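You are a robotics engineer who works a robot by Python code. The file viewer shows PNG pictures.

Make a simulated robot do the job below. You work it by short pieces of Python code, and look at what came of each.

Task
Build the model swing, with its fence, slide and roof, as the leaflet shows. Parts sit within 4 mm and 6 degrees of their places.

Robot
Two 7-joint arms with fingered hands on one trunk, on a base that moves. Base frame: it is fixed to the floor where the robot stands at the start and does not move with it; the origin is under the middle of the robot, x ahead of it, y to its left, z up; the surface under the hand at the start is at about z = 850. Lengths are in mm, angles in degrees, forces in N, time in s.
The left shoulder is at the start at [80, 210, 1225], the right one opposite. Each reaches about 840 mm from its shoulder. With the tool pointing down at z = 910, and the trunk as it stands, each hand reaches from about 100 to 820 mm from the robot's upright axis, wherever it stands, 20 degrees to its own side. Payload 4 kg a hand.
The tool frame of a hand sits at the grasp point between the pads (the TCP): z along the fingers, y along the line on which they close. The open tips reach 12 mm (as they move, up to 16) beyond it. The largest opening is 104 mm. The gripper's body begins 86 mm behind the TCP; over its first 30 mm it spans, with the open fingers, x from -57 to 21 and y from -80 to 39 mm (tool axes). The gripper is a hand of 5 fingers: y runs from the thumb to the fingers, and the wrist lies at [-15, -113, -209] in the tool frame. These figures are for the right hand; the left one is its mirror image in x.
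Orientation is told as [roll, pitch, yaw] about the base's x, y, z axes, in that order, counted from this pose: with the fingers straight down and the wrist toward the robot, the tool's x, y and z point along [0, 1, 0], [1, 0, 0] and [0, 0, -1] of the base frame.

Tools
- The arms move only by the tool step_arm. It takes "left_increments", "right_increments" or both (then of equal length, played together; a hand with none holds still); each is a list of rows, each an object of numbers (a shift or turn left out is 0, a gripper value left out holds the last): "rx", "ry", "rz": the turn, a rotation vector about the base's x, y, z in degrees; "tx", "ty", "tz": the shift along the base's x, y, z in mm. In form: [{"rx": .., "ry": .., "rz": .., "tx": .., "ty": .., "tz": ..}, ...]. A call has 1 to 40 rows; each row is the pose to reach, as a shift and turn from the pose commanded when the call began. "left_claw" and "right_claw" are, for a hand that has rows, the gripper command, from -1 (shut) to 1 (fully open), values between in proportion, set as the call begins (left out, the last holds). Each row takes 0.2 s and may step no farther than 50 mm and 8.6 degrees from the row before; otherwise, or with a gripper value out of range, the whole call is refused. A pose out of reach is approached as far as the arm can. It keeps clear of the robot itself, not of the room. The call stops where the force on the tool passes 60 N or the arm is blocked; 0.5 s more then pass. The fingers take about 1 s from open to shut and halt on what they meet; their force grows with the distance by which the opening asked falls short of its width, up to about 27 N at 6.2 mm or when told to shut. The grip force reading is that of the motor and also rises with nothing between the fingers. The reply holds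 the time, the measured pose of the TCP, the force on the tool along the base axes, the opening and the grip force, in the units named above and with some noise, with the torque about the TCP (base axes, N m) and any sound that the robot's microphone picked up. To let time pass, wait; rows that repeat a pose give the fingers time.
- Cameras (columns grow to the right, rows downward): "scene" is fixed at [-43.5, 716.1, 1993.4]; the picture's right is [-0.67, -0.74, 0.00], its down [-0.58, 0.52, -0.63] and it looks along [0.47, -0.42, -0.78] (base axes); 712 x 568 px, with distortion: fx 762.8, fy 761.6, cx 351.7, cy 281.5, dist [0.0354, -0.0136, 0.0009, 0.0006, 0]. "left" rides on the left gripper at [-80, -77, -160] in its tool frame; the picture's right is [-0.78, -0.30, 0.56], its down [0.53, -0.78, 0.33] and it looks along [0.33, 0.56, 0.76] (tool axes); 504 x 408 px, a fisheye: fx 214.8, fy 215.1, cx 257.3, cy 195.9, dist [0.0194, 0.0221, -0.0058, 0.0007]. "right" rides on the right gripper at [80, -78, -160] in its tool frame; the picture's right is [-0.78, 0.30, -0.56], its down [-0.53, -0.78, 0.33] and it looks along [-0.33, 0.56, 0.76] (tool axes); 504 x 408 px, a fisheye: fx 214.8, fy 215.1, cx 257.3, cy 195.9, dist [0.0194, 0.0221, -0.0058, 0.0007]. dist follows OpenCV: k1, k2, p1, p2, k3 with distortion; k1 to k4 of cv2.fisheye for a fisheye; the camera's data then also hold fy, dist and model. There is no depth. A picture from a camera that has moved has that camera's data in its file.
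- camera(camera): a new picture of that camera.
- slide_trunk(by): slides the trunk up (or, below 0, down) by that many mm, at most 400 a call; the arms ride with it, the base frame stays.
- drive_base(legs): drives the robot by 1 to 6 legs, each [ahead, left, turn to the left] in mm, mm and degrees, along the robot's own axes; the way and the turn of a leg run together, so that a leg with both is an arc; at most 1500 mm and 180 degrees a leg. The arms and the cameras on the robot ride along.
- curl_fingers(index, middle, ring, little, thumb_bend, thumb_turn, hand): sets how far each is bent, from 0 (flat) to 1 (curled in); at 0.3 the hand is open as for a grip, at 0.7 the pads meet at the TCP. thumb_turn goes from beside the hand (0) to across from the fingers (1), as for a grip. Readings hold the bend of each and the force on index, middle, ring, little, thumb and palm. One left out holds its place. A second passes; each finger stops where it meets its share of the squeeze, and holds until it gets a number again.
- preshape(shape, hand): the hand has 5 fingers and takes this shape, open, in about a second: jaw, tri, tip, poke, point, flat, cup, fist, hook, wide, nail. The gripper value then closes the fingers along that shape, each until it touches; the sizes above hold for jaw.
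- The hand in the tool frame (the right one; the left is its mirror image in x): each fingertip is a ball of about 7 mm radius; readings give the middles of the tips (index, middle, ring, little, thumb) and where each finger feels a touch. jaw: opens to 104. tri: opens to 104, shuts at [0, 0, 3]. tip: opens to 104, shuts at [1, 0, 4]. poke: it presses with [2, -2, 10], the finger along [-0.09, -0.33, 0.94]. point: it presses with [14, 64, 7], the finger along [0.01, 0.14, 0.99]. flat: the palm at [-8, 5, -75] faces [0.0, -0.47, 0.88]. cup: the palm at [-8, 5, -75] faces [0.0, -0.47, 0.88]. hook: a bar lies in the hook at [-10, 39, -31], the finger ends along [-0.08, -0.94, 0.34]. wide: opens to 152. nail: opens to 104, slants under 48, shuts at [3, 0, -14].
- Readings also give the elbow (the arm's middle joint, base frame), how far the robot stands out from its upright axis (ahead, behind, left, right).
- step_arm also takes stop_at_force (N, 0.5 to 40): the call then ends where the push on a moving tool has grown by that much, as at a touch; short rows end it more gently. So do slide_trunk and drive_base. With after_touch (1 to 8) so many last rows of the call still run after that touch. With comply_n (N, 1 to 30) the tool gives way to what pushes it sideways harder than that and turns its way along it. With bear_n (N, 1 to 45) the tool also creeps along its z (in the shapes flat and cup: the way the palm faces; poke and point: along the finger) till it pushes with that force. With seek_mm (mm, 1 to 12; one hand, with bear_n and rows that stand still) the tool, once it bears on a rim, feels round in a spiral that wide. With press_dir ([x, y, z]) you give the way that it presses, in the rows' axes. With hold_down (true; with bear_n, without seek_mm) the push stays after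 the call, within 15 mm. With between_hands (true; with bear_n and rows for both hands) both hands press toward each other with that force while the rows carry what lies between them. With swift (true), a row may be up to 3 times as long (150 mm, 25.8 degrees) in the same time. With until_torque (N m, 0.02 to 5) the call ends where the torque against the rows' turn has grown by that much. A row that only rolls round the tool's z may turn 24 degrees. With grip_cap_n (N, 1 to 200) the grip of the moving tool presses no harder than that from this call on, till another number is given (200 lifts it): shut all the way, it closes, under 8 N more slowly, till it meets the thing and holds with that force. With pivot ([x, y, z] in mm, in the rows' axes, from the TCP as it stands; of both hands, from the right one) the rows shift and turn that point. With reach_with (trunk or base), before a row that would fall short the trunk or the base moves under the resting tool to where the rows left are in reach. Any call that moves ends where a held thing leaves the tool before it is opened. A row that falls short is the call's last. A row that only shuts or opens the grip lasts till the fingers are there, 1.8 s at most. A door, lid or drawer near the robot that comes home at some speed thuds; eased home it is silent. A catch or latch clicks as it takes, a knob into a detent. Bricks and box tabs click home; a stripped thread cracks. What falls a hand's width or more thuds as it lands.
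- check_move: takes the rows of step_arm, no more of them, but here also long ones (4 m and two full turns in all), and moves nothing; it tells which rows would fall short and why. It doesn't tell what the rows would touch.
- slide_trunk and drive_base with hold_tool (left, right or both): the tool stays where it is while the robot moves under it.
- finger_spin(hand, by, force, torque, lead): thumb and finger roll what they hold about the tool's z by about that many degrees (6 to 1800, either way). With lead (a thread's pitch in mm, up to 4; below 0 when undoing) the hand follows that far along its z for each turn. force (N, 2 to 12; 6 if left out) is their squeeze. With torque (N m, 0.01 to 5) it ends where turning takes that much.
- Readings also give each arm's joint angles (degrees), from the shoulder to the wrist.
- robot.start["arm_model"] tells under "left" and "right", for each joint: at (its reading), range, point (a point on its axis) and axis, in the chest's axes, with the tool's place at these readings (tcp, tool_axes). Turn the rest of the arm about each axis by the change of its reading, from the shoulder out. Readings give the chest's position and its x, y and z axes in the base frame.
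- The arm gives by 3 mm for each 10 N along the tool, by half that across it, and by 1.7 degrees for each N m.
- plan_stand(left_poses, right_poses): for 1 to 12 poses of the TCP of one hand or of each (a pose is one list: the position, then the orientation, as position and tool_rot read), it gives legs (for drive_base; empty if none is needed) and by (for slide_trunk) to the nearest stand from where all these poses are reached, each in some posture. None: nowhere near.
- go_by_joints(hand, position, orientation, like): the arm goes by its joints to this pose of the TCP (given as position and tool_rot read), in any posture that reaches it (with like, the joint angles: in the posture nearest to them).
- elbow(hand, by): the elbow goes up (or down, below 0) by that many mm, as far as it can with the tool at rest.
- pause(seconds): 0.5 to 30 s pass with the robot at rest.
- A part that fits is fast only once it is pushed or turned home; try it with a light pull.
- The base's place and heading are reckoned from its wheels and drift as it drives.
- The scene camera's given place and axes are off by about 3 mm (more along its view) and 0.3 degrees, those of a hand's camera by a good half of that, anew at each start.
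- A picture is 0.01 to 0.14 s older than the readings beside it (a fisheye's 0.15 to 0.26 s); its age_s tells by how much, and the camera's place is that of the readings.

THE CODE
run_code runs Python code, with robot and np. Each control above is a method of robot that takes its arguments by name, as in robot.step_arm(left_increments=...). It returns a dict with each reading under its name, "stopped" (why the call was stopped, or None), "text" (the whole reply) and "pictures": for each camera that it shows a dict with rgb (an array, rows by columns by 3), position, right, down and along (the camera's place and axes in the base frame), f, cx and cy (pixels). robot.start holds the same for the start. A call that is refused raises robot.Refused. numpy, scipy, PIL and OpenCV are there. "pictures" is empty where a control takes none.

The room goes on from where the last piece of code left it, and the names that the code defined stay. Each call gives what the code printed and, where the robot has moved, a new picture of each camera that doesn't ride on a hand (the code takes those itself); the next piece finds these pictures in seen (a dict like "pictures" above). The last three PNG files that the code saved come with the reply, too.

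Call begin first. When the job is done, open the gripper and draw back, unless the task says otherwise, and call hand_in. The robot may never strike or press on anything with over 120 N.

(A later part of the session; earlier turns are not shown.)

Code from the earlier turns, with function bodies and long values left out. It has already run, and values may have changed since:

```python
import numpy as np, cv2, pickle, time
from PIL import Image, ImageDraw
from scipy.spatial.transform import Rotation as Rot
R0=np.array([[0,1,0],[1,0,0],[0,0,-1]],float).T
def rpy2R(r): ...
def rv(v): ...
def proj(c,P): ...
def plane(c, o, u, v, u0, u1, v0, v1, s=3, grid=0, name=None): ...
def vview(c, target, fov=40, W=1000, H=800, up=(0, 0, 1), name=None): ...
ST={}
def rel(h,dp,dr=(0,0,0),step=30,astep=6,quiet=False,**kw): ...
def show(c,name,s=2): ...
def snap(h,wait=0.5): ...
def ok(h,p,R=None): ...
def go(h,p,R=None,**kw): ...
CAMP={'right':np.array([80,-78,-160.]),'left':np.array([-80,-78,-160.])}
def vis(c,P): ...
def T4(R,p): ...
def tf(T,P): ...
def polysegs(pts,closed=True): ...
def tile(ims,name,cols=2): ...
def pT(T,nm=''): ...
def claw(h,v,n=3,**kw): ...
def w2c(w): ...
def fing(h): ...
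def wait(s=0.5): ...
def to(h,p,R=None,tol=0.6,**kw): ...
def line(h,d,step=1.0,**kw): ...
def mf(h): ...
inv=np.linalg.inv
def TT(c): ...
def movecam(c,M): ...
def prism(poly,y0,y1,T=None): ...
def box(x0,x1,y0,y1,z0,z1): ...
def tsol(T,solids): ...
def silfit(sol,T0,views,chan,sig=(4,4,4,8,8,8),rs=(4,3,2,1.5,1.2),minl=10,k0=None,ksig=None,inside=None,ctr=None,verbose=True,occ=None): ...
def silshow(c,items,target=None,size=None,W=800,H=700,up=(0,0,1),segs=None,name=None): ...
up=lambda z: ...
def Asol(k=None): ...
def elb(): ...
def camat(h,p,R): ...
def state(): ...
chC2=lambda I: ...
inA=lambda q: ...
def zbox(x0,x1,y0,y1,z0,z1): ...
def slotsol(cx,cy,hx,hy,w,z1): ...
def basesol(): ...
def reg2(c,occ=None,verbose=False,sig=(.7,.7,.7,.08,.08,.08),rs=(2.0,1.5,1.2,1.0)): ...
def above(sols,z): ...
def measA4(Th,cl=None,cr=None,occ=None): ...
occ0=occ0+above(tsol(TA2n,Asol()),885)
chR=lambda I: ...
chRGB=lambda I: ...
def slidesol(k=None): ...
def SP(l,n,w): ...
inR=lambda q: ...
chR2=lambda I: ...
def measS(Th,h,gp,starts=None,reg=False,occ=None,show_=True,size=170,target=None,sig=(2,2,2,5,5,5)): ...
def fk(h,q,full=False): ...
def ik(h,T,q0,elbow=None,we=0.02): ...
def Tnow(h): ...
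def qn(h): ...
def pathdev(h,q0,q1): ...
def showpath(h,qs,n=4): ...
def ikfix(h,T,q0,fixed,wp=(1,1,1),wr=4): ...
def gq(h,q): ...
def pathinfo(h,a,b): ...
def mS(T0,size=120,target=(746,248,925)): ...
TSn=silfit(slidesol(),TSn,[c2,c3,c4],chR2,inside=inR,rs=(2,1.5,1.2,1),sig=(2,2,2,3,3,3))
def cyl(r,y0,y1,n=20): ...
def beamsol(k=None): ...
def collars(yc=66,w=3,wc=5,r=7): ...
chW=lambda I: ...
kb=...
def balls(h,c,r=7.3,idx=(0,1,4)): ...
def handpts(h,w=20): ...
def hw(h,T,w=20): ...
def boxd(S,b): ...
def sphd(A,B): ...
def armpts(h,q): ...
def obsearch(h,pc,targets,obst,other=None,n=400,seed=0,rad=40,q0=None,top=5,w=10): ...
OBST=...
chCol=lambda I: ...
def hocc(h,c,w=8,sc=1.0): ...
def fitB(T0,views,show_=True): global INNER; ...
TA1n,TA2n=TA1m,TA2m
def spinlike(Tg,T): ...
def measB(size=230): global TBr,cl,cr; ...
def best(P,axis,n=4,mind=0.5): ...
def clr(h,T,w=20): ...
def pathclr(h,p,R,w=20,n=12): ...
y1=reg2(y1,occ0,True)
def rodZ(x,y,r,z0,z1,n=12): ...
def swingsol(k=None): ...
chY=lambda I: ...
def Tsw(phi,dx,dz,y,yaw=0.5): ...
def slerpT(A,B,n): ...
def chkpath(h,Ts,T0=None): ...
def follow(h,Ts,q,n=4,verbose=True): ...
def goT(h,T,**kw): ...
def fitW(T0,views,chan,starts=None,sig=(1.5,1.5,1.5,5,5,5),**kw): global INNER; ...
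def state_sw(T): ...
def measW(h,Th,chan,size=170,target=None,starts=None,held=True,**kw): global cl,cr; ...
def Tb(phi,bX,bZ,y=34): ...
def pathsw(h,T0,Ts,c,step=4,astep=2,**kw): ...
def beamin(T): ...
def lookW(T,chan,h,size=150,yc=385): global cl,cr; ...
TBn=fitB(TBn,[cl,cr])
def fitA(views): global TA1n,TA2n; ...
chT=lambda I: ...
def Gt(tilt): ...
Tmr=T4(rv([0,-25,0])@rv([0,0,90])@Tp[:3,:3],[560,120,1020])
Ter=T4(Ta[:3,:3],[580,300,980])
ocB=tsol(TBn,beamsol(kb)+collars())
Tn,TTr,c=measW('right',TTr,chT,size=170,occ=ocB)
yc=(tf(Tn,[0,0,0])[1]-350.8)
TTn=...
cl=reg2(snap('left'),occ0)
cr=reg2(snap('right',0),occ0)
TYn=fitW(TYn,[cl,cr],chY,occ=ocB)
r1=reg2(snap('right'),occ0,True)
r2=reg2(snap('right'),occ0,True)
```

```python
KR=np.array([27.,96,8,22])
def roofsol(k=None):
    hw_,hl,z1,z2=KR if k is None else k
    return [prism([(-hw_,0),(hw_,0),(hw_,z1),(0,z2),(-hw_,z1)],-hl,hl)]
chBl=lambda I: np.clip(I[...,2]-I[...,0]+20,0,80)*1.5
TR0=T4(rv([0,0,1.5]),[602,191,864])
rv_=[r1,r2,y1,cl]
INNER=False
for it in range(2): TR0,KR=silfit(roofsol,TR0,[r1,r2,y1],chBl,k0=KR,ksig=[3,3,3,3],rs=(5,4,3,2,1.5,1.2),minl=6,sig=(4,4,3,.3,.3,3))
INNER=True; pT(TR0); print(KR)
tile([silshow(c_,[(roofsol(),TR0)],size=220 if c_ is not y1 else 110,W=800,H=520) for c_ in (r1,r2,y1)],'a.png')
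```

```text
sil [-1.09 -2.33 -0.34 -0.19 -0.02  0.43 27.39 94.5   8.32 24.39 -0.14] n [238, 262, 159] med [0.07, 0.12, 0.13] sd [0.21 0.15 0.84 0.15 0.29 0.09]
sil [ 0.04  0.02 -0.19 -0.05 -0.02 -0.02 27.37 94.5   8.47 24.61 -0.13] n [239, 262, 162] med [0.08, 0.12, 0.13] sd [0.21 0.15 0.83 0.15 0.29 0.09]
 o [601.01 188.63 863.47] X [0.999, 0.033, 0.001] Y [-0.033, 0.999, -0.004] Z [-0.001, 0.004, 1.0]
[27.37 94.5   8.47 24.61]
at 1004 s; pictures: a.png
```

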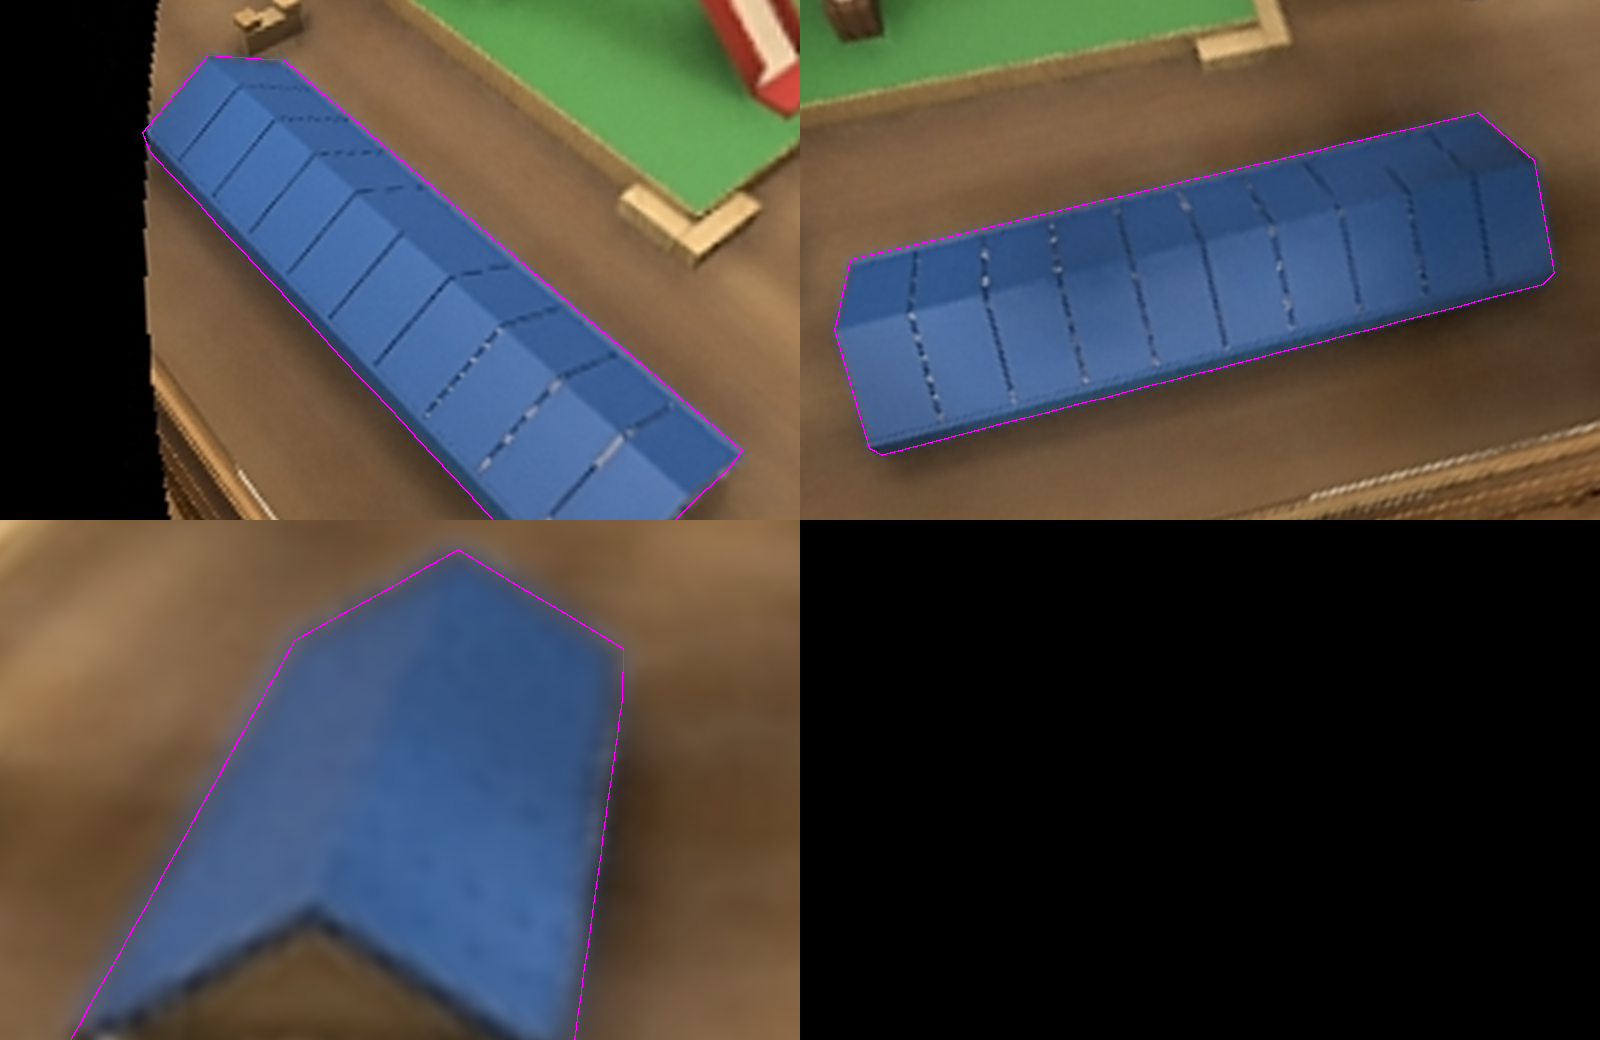

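```python
OR6=([680,-20,950],[0,-30,25]); go('right',*OR6,step=25)
print(pathclr('left',[640,545,1020],[25,-10,-60],10)); go('left',[640,545,1020],[25,-10,-60],step=25)
go('left',[590,420,1020],[5,-5,-20],step=25); print(qn('left'))
claw('left',w2c(66),4); fing('left')
GR=T4(R0,[0,0,12.2])   # tool in roof frame
Tp=TR0@GR; Tp[:3,:3]=rpy2R([0,0,1.9])
go('left',Tp[:3,3]+[0,30,90],Tp[:3,:3],step=25); print(qn('left')); elb()
c=to('left',Tp[:3,3]+[0,0,22],Tp[:3,:3],step=12); cl=reg2(c,occ0,True); cr=reg2(snap('right',0),occ0,True)
print(tf(inv(TR0)@TT(cl),ST['left_fingertips'])[[0,1,4]])
tile([silshow(c_,[(roofsol(),TR0)],size=200,segs=balls('left',cl)) for c_ in (cl,cr)],'a.png')
```

```text
right t 1006.3 p [681.  -18.9 947.6] rot [  0.  -30.1  25.1] F [-0.5  0.4 -0.2] w 11.7 g 0.0 stop None
[71, 25, 200, 331, 290]
left t 1007.9 p [ 637.3  545.  1019.7] rot [ 24.9  -9.8 -59.9] F [ 0.   0.1 -0.4] w 9.8 g 0.1 stop None
left t 1010.0 p [ 591.7  420.3 1021.6] rot [  5.2  -5.2 -19.7] F [0.2 1.1 0. ] w 9.8 g 0.1 stop None
[ 81.9  83.  -95.3 114.5  63.6 -48.8  19.2]
w 66.2 g 0.1 tips [[-8.8, 40.3, 4.6], [9.5, 39.1, 3.8], [25.1, -6.6, -56.3], [35.8, -8.1, -62.2], [-0.2, -41.2, 2.8]] ff [0.0, 0.0, 0.0, 0.0, 0.0, 0.0]
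left t 1014.5 p [601.1 217.9 964.3] rot [-0.1  0.3  1.7] F [-0.7 -0.8  0.3] w 66.2 g 0.0 stop None
[ 35.7  67.8 -94.3 108.2  32.  -83.3  76.1]
elbows [ 415.64  523.04 1152.4 ] [ 275.7  -316.05 1106.1 ]
left at [600.32 188.53 897.81] [-0.31  0.11  1.8 ] err [ 0.68  0.15 -0.14]
reg [ 0.23  0.2  -0.15  0.01  0.02  0.01] 10 33 0.2658986312753824
reg [ 0.52  0.12  0.1  -0.    0.   -0.02] 79 51 0.21317515047450147
[[ 39.44  -9.34  29.83]
 [ 38.28   8.97  30.61]
 [-42.03  -0.56  31.79]]
at 1019 s; pictures: scene, a.png
```

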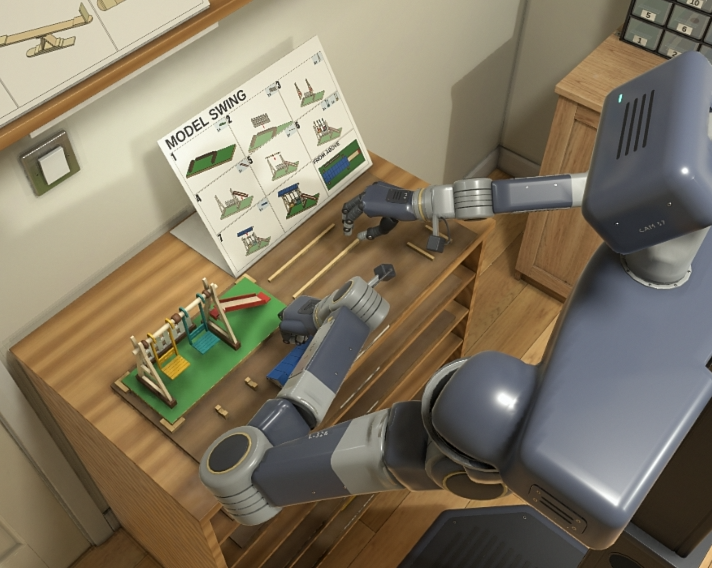

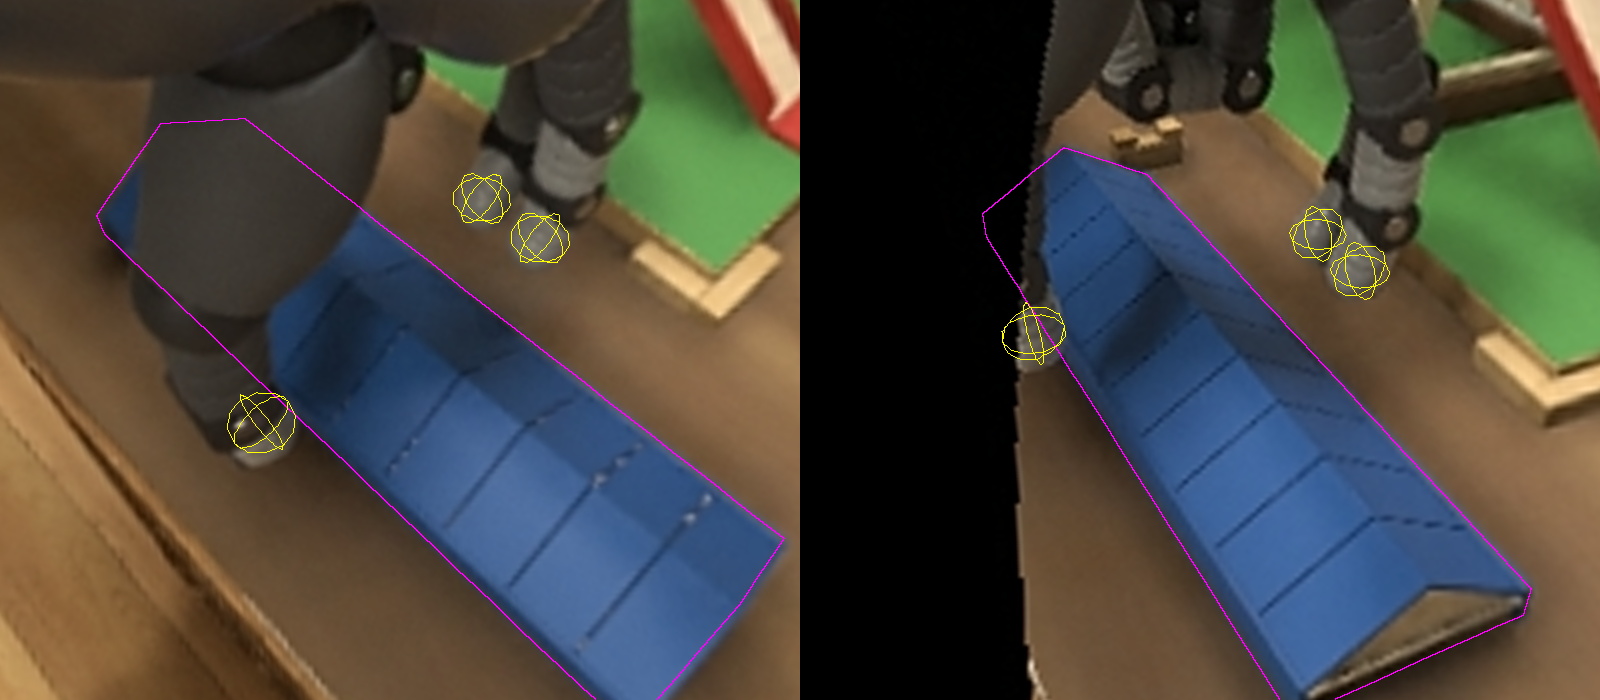

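```python
rel('left',[1.2,0,-17],step=4,quiet=True)
r=line('left',[0,0,-10],step=0.6,stop_at_force=2); fing('left'); print(ST['left_touch'])
cl=snap('left'); print(cl['TP'], tf(inv(TR0)@TT(cl),ST['left_fingertips'])[[0,1,4]])
```

```text
left t 1024.4 p [601.8 189.2 872.5] rot [-0.3  0.1  1.8] F [ 2.  -0.2 -0.3] w 66.2 g 0.1 stop stopped in row 17 (left hand): the force on the tool changed by as much as was asked; the commanded pose now lies on the row's line, as far along as the tool got
w 66.2 g 0.1 tips [[-8.8, 40.3, 4.6], [9.5, 39.1, 3.8], [25.1, -6.6, -56.3], [35.8, -8.1, -62.2], [-0.2, -41.2, 2.8]] ff [0.0, 0.6, 0.0, 0.0, 0.0, 0.0]
[None, [13.6, 40.3, 12.8], None, None, None]
[602.22 188.34 872.08] [[ 41.47  -9.27   3.92]
 [ 40.32   9.03   4.75]
 [-40.    -0.46   5.88]]
at 1025 s; pictures: scene
```

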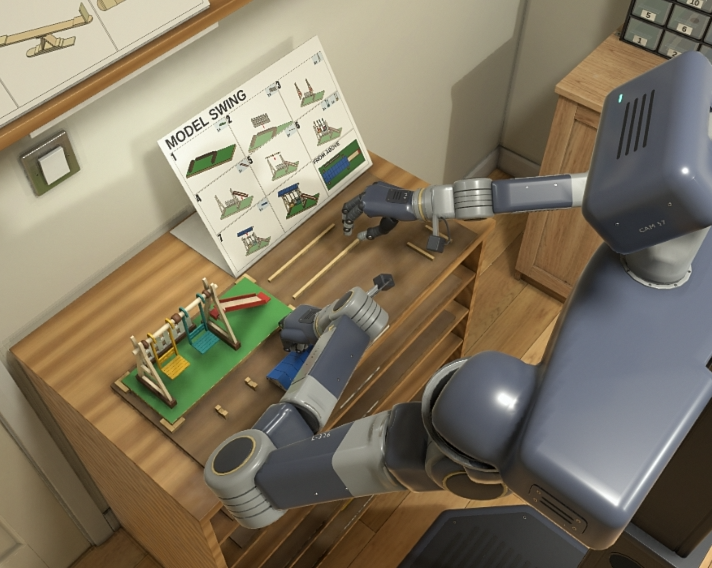

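```python
rel('left',[-0.4,0,0.7],step=1,quiet=True)
claw('left',-1,7,grip_cap_n=8); fing('left'); print(ST['left_touch'])
cl=snap('left'); TRl=inv(TT(cl))@TR0
r=line('left',[0,0,15],step=1.5); fing('left'); print(mf('left'))
assert ST['left_grasp_force']>5
rel('left',[0,0,60],step=8)
go('left',[630,215,1075],rpy2R([0,0,1.9]),step=15); fing('left'); print(qn('left'))
cl=snap('left'); cr=snap('right',0); Tn=TT(cl)@TRl
tile([silshow(c_,[(roofsol(),Tn)],size=220) for c_ in (cl,cr)],'a.png'); show(cr,'b.png')
```

```text
w 48.3 g 7.9 tips [[-9.1, 31.1, 4.3], [8.9, 30.9, 4.9], [24.4, -5.5, -65.3], [37.0, -6.6, -70.7], [-0.6, -34.2, 2.9]] ff [4.0, 4.0, 0.1, 0.1, 8.0, 0.0]
[[-8.4, 26.1, 4.1], [9.6, 25.9, 4.0], None, None, [0.1, -27.4, 3.5]]
left t 1030.5 p [601.7 188.9 888.5] rot [-0.3  0.1  1.8] F [-1.6 -0.1 -0.7] w 48.4 g 8.1 stop None
w 48.4 g 8.1 tips [[-9.1, 31.1, 4.3], [8.9, 30.9, 4.9], [26.5, -4.2, -65.8], [37.3, -6.5, -71.0], [-0.6, -34.2, 2.9]] ff [4.1, 4.1, 0.0, 0.1, 8.0, 0.0]
[-0.07  0.05  0.27]
left t 1032.5 p [602.6 188.4 948.2] rot [-0.3  0.1  1.8] F [ 0.   0.  -0.2] w 48.3 g 8.1 stop None
left t 1034.9 p [ 629.5  216.3 1075.1] rot [0.4 0.1 1.7] F [-0.  -0.8 -0.3] w 48.3 g 8.4 stop None
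w 48.3 g 8.4 tips [[-9.1, 31.1, 4.3], [8.9, 30.9, 4.9], [26.5, -4.2, -65.8], [37.3, -6.5, -71.0], [-0.6, -34.2, 2.9]] ff [4.0, 3.9, 0.0, 0.0, 8.1, 0.0]
[ 30.1  79.7 -76.8 104.7  47.4 -93.5  68.5]
at 1035 s; pictures: scene, a.png, b.png
```

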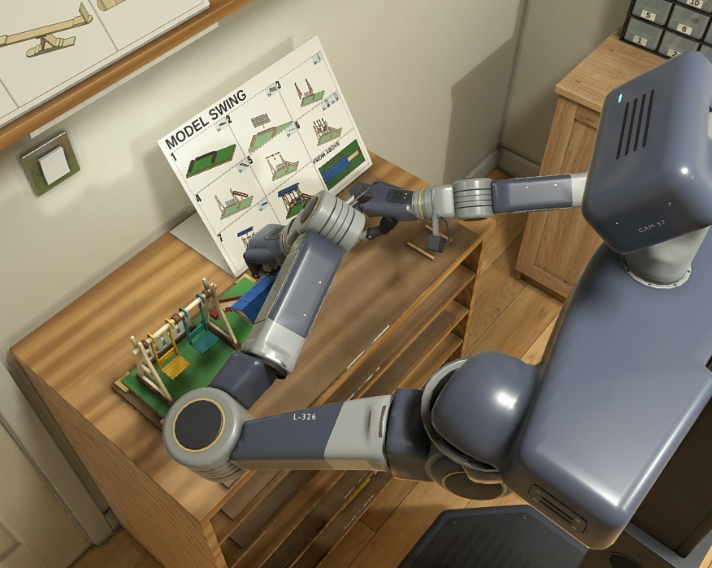

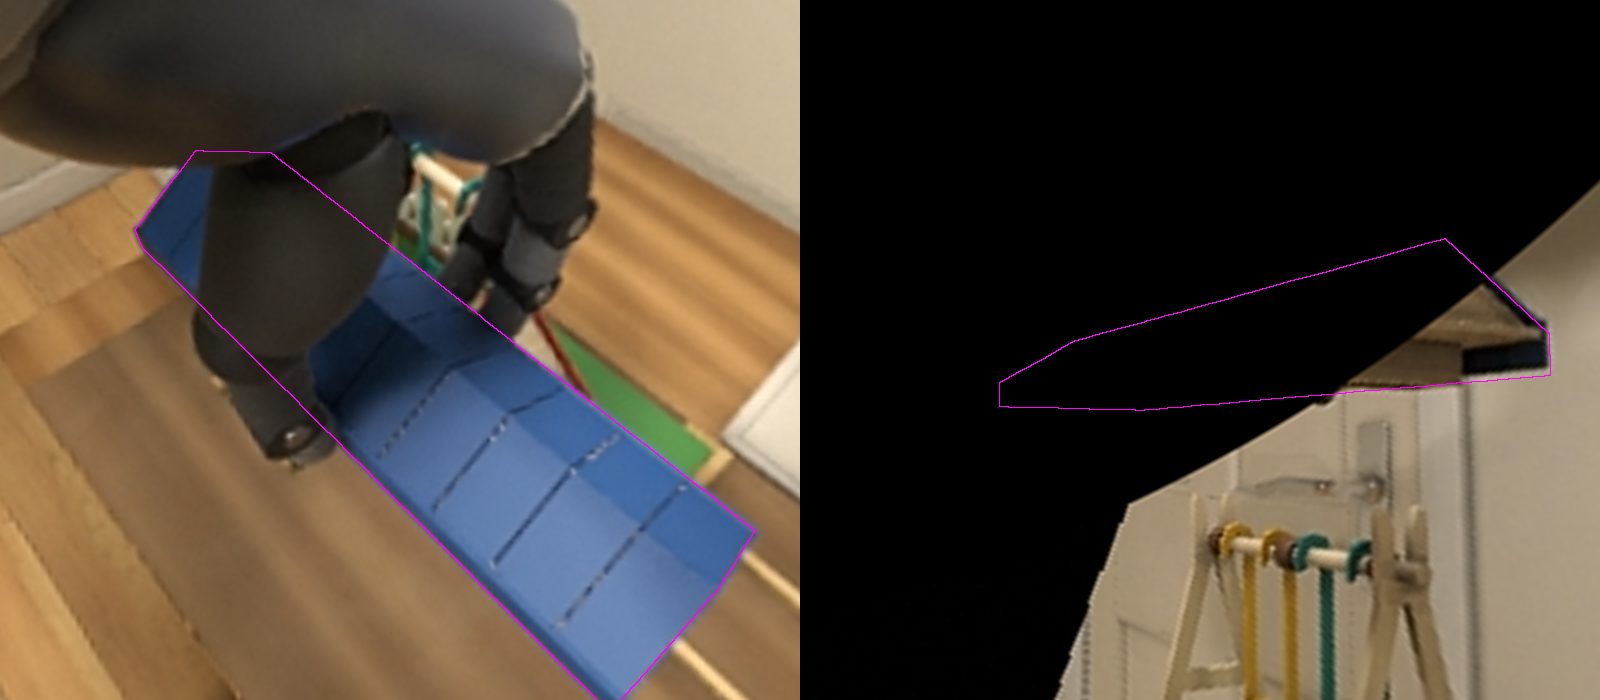

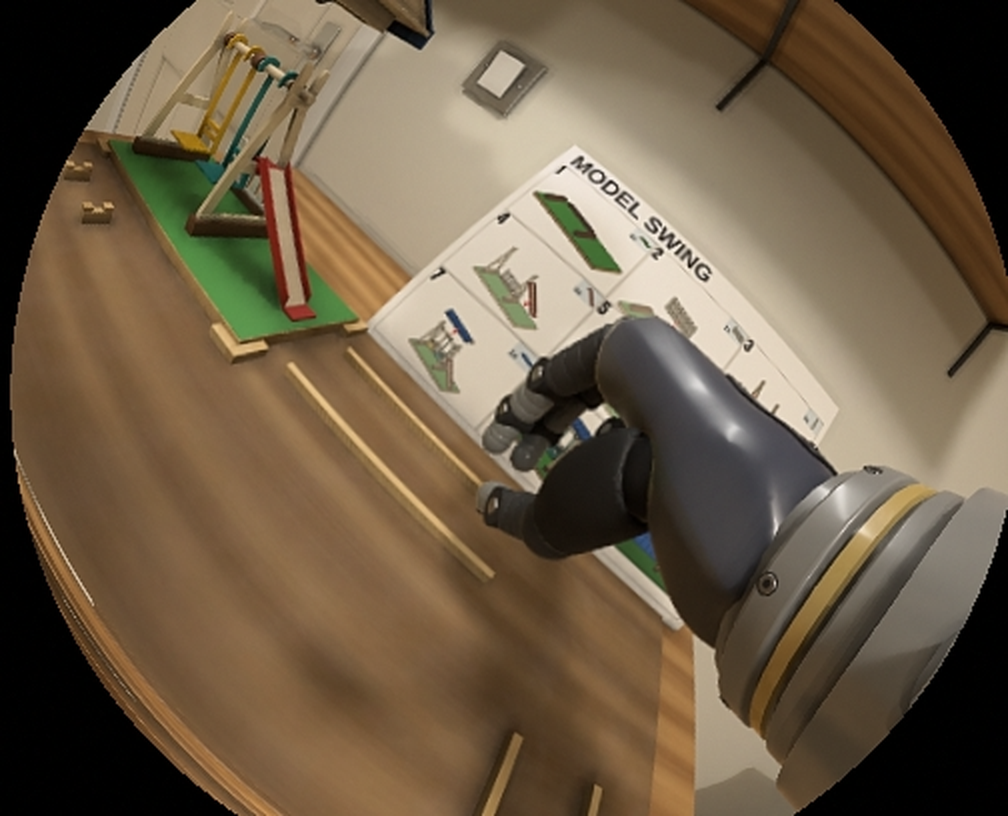

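```python
Tl_place=T4(rpy2R([0,0,0.6]),[745,351,1030]); ql=ik('left',Tl_place,qn('left')); print(ql)
oth=np.r_[hw('left',Tl_place,50),hw('left',up(50)@Tl_place,50),armpts('left',ql[0]),hw('left',Tnow('left'),50),[[x,y,z,32] for x,z in((745,1035),(745,1080),(630,1075),(690,1075)) for y in np.arange(270,440,25)-(0 if x==745 else 135 if x==630 else 60)]]
tgR=[[745,276,1030],[745,426,1030],[745,256,1070],[745,446,1070],[745,351,930]]
TsR=obsearch('right',[570,210,945],tgR,OBST,oth,rad=35,n=150,top=8,w=12)
```

```text
(array([ 42.52,  75.09, -77.13,  80.61,  50.95, -69.79,  38.  ]), array([ 401.94,  550.61, 1182.74]), 0.0)
0 [ 644.  366. 1020.] [-148.   42.   70.] cam [568. 205. 941.] clr 22 q [ -18.   69. -126.   62.  -43.  -61.  -13.]
1 [ 624.  367. 1056.] [-151.   31.   65.] cam [548. 227. 943.] clr 21 q [ -24.   68. -125.   59.  -44.  -74.  -12.]
2 [ 584.  335. 1073.] [-153.   24.   74.] cam [543. 197. 941.] clr 21 q [ -12.   64. -125.   69.  -65.  -76.   -7.]
3 [ 654.  354. 1009.] [-152.   46.   60.] cam [558. 198. 942.] clr 23 q [ -21.   69. -127.   61.  -33.  -65.  -22.]
4 [ 654.  366. 1011.] [-158.   46.   54.] cam [558. 209. 944.] clr 25 q [ -25.   69. -128.   56.  -30.  -66.  -24.]
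5 [ 621.  367. 1047.] [-146.   37.   69.] cam [538. 218. 954.] clr 24 q [ -20.   69. -123.   67.  -40.  -68.  -16.]
6 [ 637.  363. 1027.] [-158.   40.   57.] cam [553. 209. 941.] clr 21 q [ -23.   68. -128.   58.  -38.  -70.  -20.]
7 [ 629.  373. 1042.] [-149.   39.   64.] cam [541. 224. 951.] clr 27 q [ -23.   69. -125.   62.  -36.  -69.  -18.]
at 1035 s; pictures: none, as the robot has not moved
```

```python
for R_,pc in [([0,-68,15],[520,200,960]),([0,-65,10],[530,230,960]),([0,-70,5],[520,270,955]),([-15,-65,25],[540,210,960])]:
    R=rpy2R(R_); p=np.array(pc)-R@CAMP['right']; T=T4(R,p); c_=camat('right',p,R); q,e,err=ik('right',T,qn('right'))
    print(np.round(p),clr('right',T,12),round(sphd(hw('right',T,12),oth)),np.round(q),np.round(e),err,np.round(proj(c_,np.array(tgR,float))).tolist(),vis(c_,np.array(tgR,float)),ok('right',p,R))
```

```text
[712. 169. 972.] [28, 68, 11, 100, 367] 7 [  18.   49. -111.   72.  -68.  -69.  128.] [ 413. -169. 1073.] 0.0 [[191.0, 139.0], [104.0, 89.0], [225.0, 121.0], [114.0, 63.0], [93.0, 180.0]] [ True  True  True  True  True] True
[719. 182. 963.] [29, 54, 5, 94, 371] 12 [  11.   48. -106.   69.  -61.  -71.  123.] [ 418. -141. 1068.] 0.0 [[206.0, 129.0], [107.0, 70.0], [242.0, 111.0], [119.0, 42.0], [97.0, 171.0]] [ True  True  True  True  True] True
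[703. 206. 974.] [28, 32, 20, 116, 373] 8 [  -0.   49. -105.   63.  -57.  -84.  122.] [ 429.  -96. 1071.] 0.0 [[213.0, 154.0], [109.0, 86.0], [245.0, 136.0], [120.0, 57.0], [103.0, 194.0]] [ True  True  True  True  True] True
[730. 168. 974.] [32, 64, -2, 82, 357] 4 [  15.   50. -108.   71.  -63.  -67.  118.] [ 419. -160. 1076.] 0.0 [[199.0, 124.0], [111.0, 58.0], [238.0, 109.0], [126.0, 32.0], [86.0, 155.0]] [ True  True  True  True  True] True
at 1035 s; pictures: scene
```

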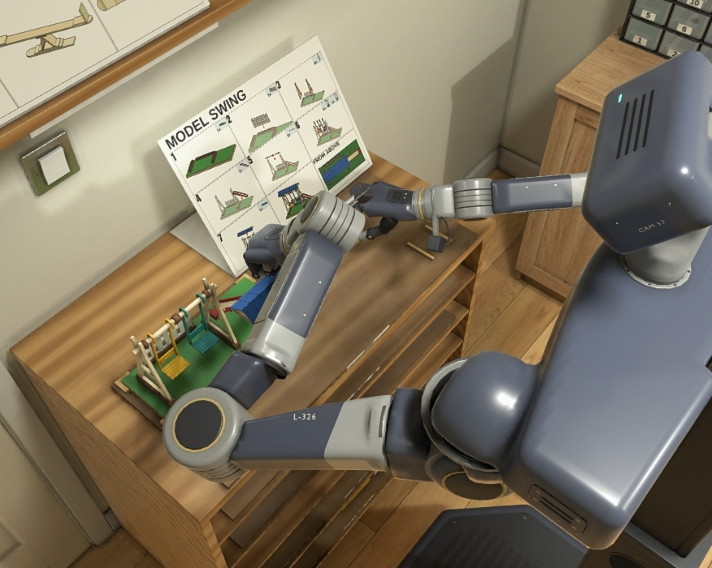

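```python
go('left',[640,340,1110],rpy2R([0,0,0.6]),step=15); print(qn('left'))
go('right',[660,60,975],[0,-50,15],step=20)
OR7=([692,178,968],[0,-68,10]); print(pathclr('right',*OR7,w=12))
go('right',*OR7,step=20); print(qn('right')); elb()
cl=snap('left'); cr=snap('right',0); Tn=TT(cl)@TRl
tile([silshow(c_,[(roofsol(),Tn)],size=220,W=1000,H=700) for c_ in (cr,)],'a.png',cols=1); show(cr,'b.png')
```

```text
left t 1038.5 p [ 637.4  340.5 1108.9] rot [-0.1 -0.1  0.8] F [ 0.2  0.8 -1.2] w 48.4 g 7.9 stop None
[ 51.6  79.8 -69.3 106.8  56.6 -88.4  48. ]
right t 1040.3 p [661.9  60.2 976.8] rot [  0.2 -50.2  14.9] F [-1.5  0.4  0.6] w 11.7 g 0.1 stop None
[33, 60, 29, 121, 367]
right t 1042.4 p [690.9 180.2 967.9] rot [ -0.2 -67.8  10.1] F [-0.1  0.3 -0.4] w 11.7 g 0.0 stop None
[ 101.2  -13.  -127.9   73.2 -152.   -29.8  140.6]
elbows [ 367.    587.95 1203.5 ] [192.32 -18.34 968.9 ]
at 1043 s; pictures: scene, a.png, b.png
```

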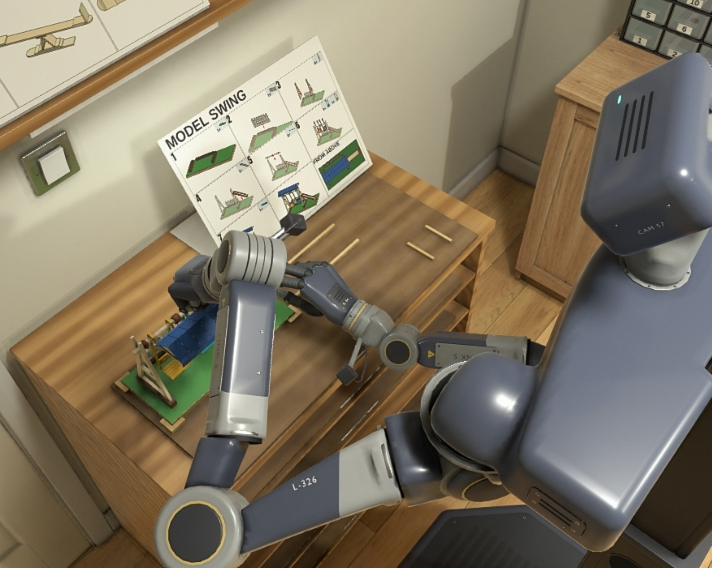

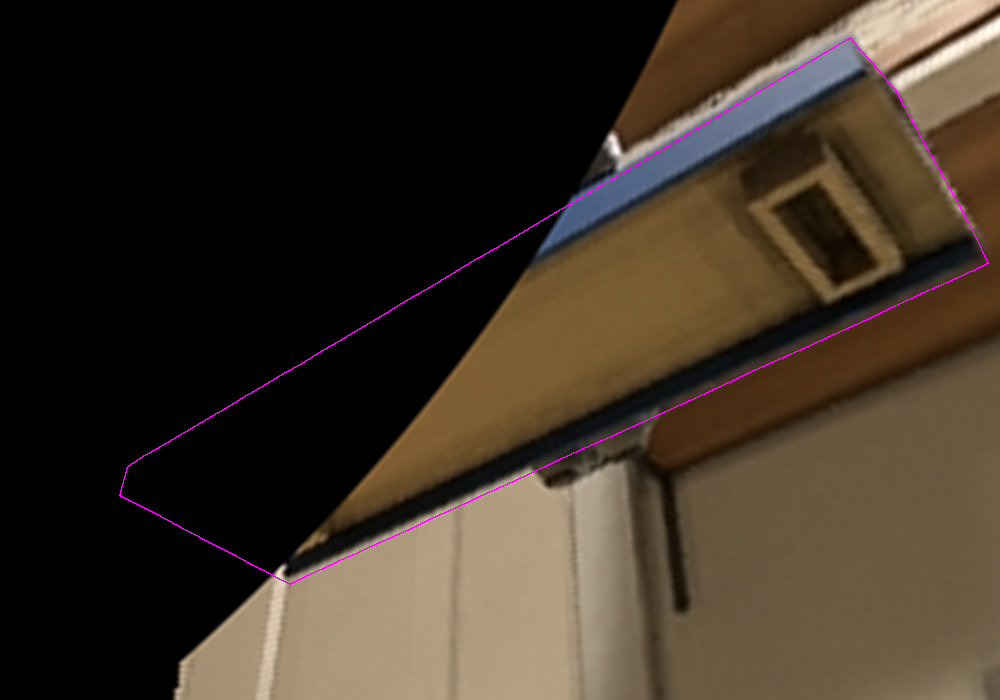

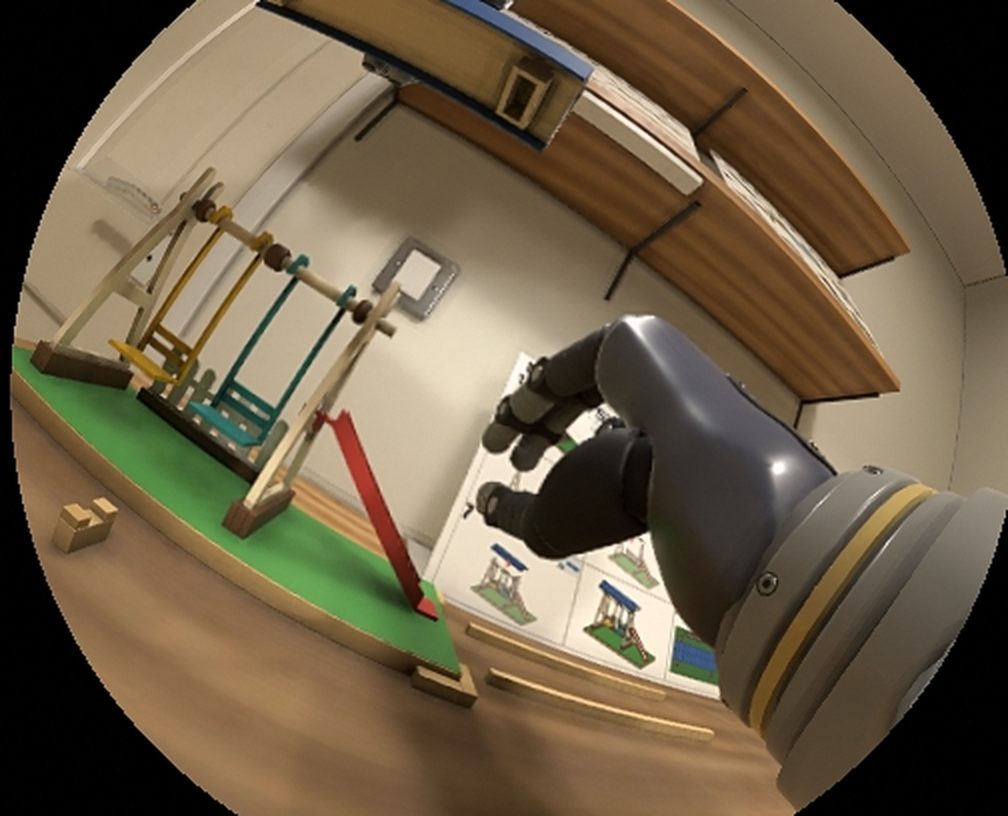

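```python
go('left',[690,345,1095],rpy2R([0,0,0.6]),step=12)
cr=reg2(snap('right'),occ0,True); cl=reg2(snap('left',0),occ0,True); Tn=TT(cl)@TRl
chBl2=lambda I: np.clip((I[...,2]-I[...,0])/(I.sum(-1)+40)*500+30,0,110)
INNER=False
Tn=silfit(roofsol(),Tn,[cl,cr],chBl2,rs=(4,3,2,1.5,1.2),minl=6,sig=(3,3,3,3,3,3),occ=hocc('left',cl,50,0.9)); INNER=True
TRl=inv(TT(cl))@Tn; pT(Tn)
tile([silshow(c_,[(roofsol(),Tn)],size=220) for c_ in (cl,cr)],'a.png')
cc=movecam(cr,inv(Tn)); print(cc['position'])
tile([plane(cc,[0,0,-3.2],[0,1,0],[1,0,0],-100,-50,-30,30,s=14,grid=5),plane(cc,[0,0,-3.2],[0,1,0],[1,0,0],50,100,-30,30,s=14,grid=5)],'b.png')
```

```text
left t 1044.6 p [ 689.4  345.1 1093.7] rot [-0.1  0.   0.8] F [ 0.6 -0.6  0.2] w 48.5 g 7.8 stop None
reg [ 1.48  0.28  0.33  0.02 -0.04 -0.03] 340 88 0.1336353102916809
reg [ 1.16  0.18 -0.04  0.03 -0.09 -0.01] 116 86 0.26040329866134937
sil [-1.1  -0.38  0.88  0.07 -1.83 -0.02 -0.38] n [126, 113] med [0.11, 0.14] sd [0.17 0.17 0.16 0.16 0.32 0.16]
 o [ 686.53  345.08 1084.74] X [0.999, 0.015, 0.034] Y [-0.015, 1.0, -0.003] Z [-0.034, 0.003, 0.999]
[-193.37 -114.11 -123.82]
at 1045 s; pictures: scene, a.png, b.png
```

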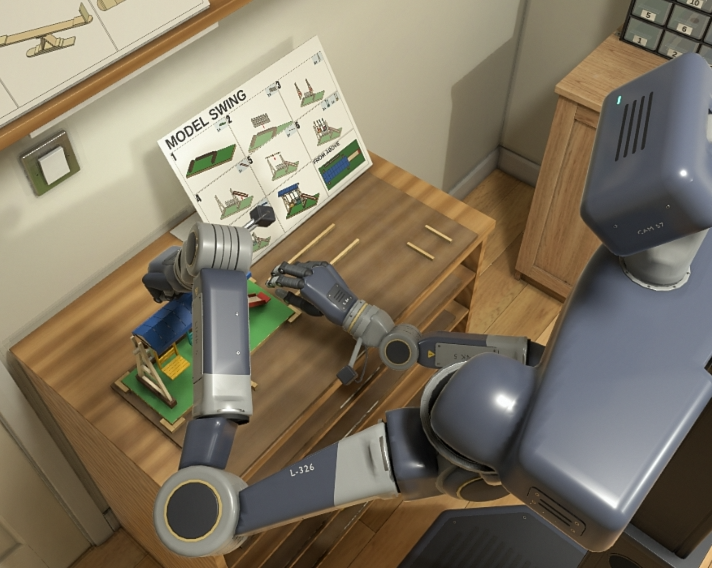

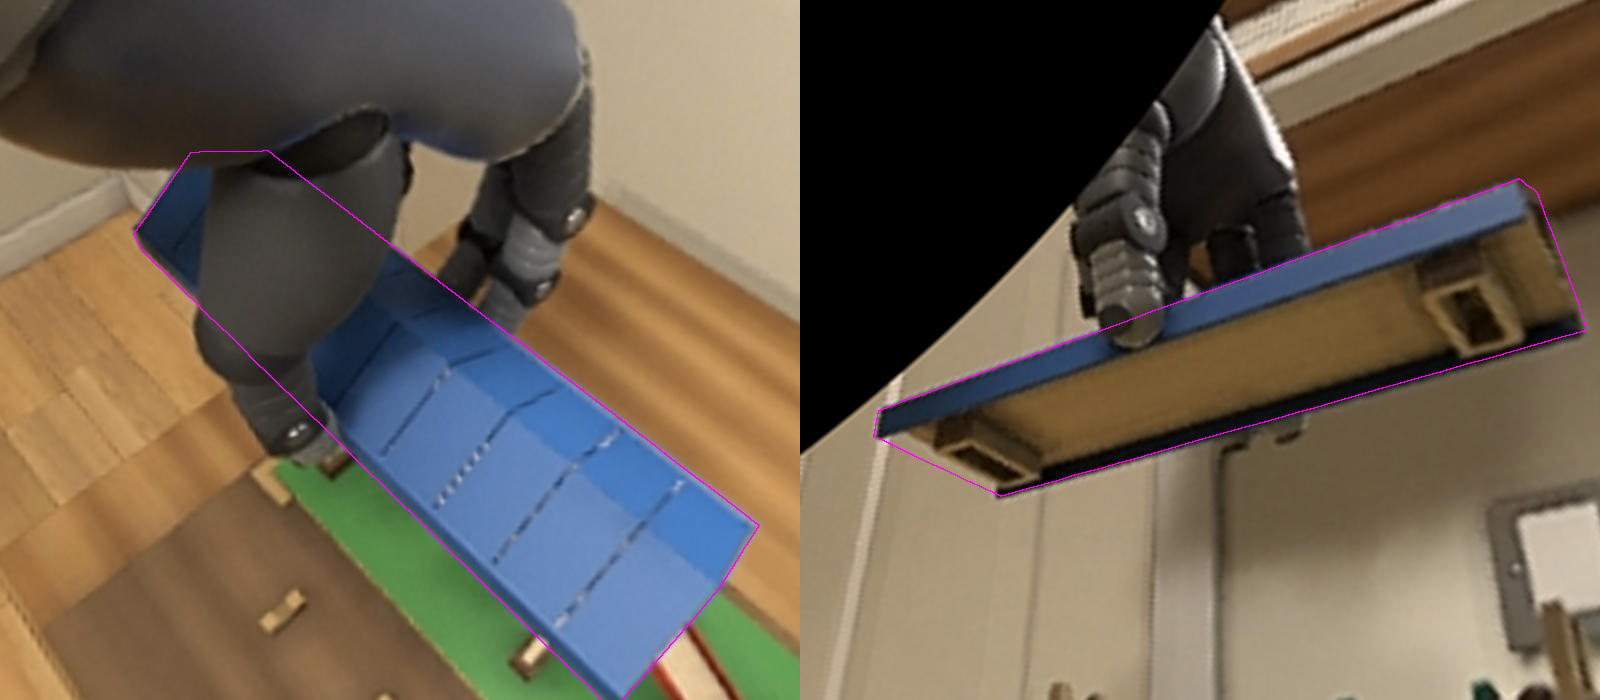

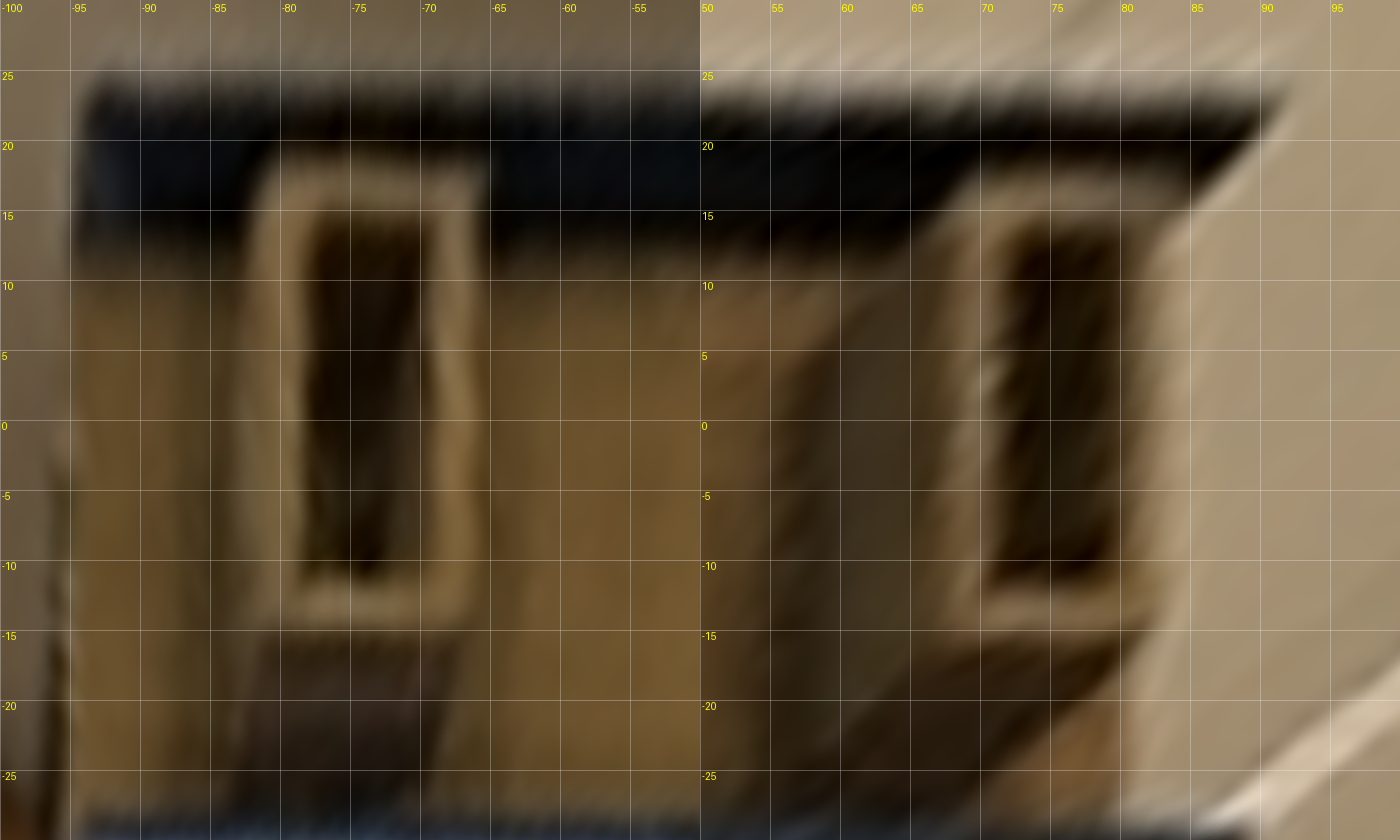

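```python
def socks(): 
    S=[]
    for y in(-74.8,74.8): S+=[box(-17,17,y-8,y-4.5,-4,6),box(-17,17,y+4.5,y+8,-4,6),box(-17,-13.2,y-4.5,y+4.5,-4,6),box(13.2,17,y-4.5,y+4.5,-4,6)]
    return S
def sockm(T): return [s for y in(-74.8,74.8) for hx,hy in((13.2,4.5),(17,8)) for s in polysegs(tf(T,[[-hx,y-hy,-4],[hx,y-hy,-4],[hx,y+hy,-4],[-hx,y+hy,-4]]))]
def measR(frames=True,T0=None):
    global cl,cr,TRl,INNER,TA1n,TA2n
    cr=reg2(snap('right'),occ0); cl=reg2(snap('left',0),occ0); INNER=False
    try: T=silfit(roofsol(),TT(cl)@TRl if T0 is None else T0,[cl,cr],chBl2,rs=(4,3,2,1.5,1.2),minl=6,sig=(3,3,3,3,3,3),occ=hocc('left',cl,50,0.9) if T0 is None else None,verbose=False)
    finally: INNER=True
    TRl=inv(TT(cl))@T
    if frames:
        oc=tsol(TBn,beamsol(kb)+collars())+tsol(TSn,slidesol())+tsol(TYn,swingsol())+tsol(TTn,swingsol())+tsol(T,roofsol()+socks())
        for nm in('TA1n','TA2n'):
            globals()[nm]=silfit(Asol(),globals()[nm],[cl,cr],chC2,inside=inA,rs=(3,2,1.5,1.2),sig=(.2,.2,.1,3,.15,.3),ctr=np.array([0,-2,5.]),occ=oc,verbose=False)
    print('roof',np.round(T[:3,3],1),'rot',np.round(Rot.from_matrix(T[:3,:3]).as_rotvec(degrees=True),1),'tips',np.round([tf(A,[0,-2,156]) for A in(TA1n,TA2n)],1).tolist())
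    print('tips in roof',np.round([tf(inv(T)@A,[0,-2,156]) for A in(TA1n,TA2n)],1).tolist())
    ims=[silshow(cr,[(roofsol(),T),(Asol(),TA1n),(Asol(),TA2n)],size=80,target=[745,y,1022],segs=sockm(T),W=800,H=600) for y in(426,276)]+[silshow(v,[(roofsol(),T),(Asol(),TA1n),(Asol(),TA2n)],size=250,target=[745,351,990],W=800,H=600) for v in(cr,cl)]
    tile(ims,'a.png'); return T
TRg=T4(rv([0,0,0.7]),[744.9,353.0,1021.7])
goT('left',up(45)@TRg@inv(TRl),step=10)
goT('left',up(22)@TRg@inv(TRl),step=5,stop_at_force=2)
Tn=measR(); fing('left')
```

```text
left t 1047.4 p [ 748.5  353.2 1076.7] rot [0.  2.4 0.6] F [-0.7  0.1 -0.6] w 48.5 g 8.3 stop None
left t 1049.8 p [ 749.9  353.5 1052.4] rot [-0.1  1.8  0.7] F [0.  0.1 0.3] w 48.5 g 7.7 stop None
roof [ 745.4  352.  1042.2] rot [-0.7 -0.   1.2] tips [[744.1, 426.2, 1028.2], [746.0, 276.6, 1027.8]]
tips in roof [[0.2, 74.4, -13.0], [-0.9, -75.2, -15.4]]
w 48.5 g 7.7 tips [[-7.9, 31.5, 4.5], [8.4, 31.4, 3.8], [26.5, -4.2, -65.8], [37.3, -6.5, -71.0], [0.6, -34.1, 2.8]] ff [4.1, 4.1, 0.0, 0.0, 8.1, 0.0]
at 1050 s; pictures: scene, a.png
```

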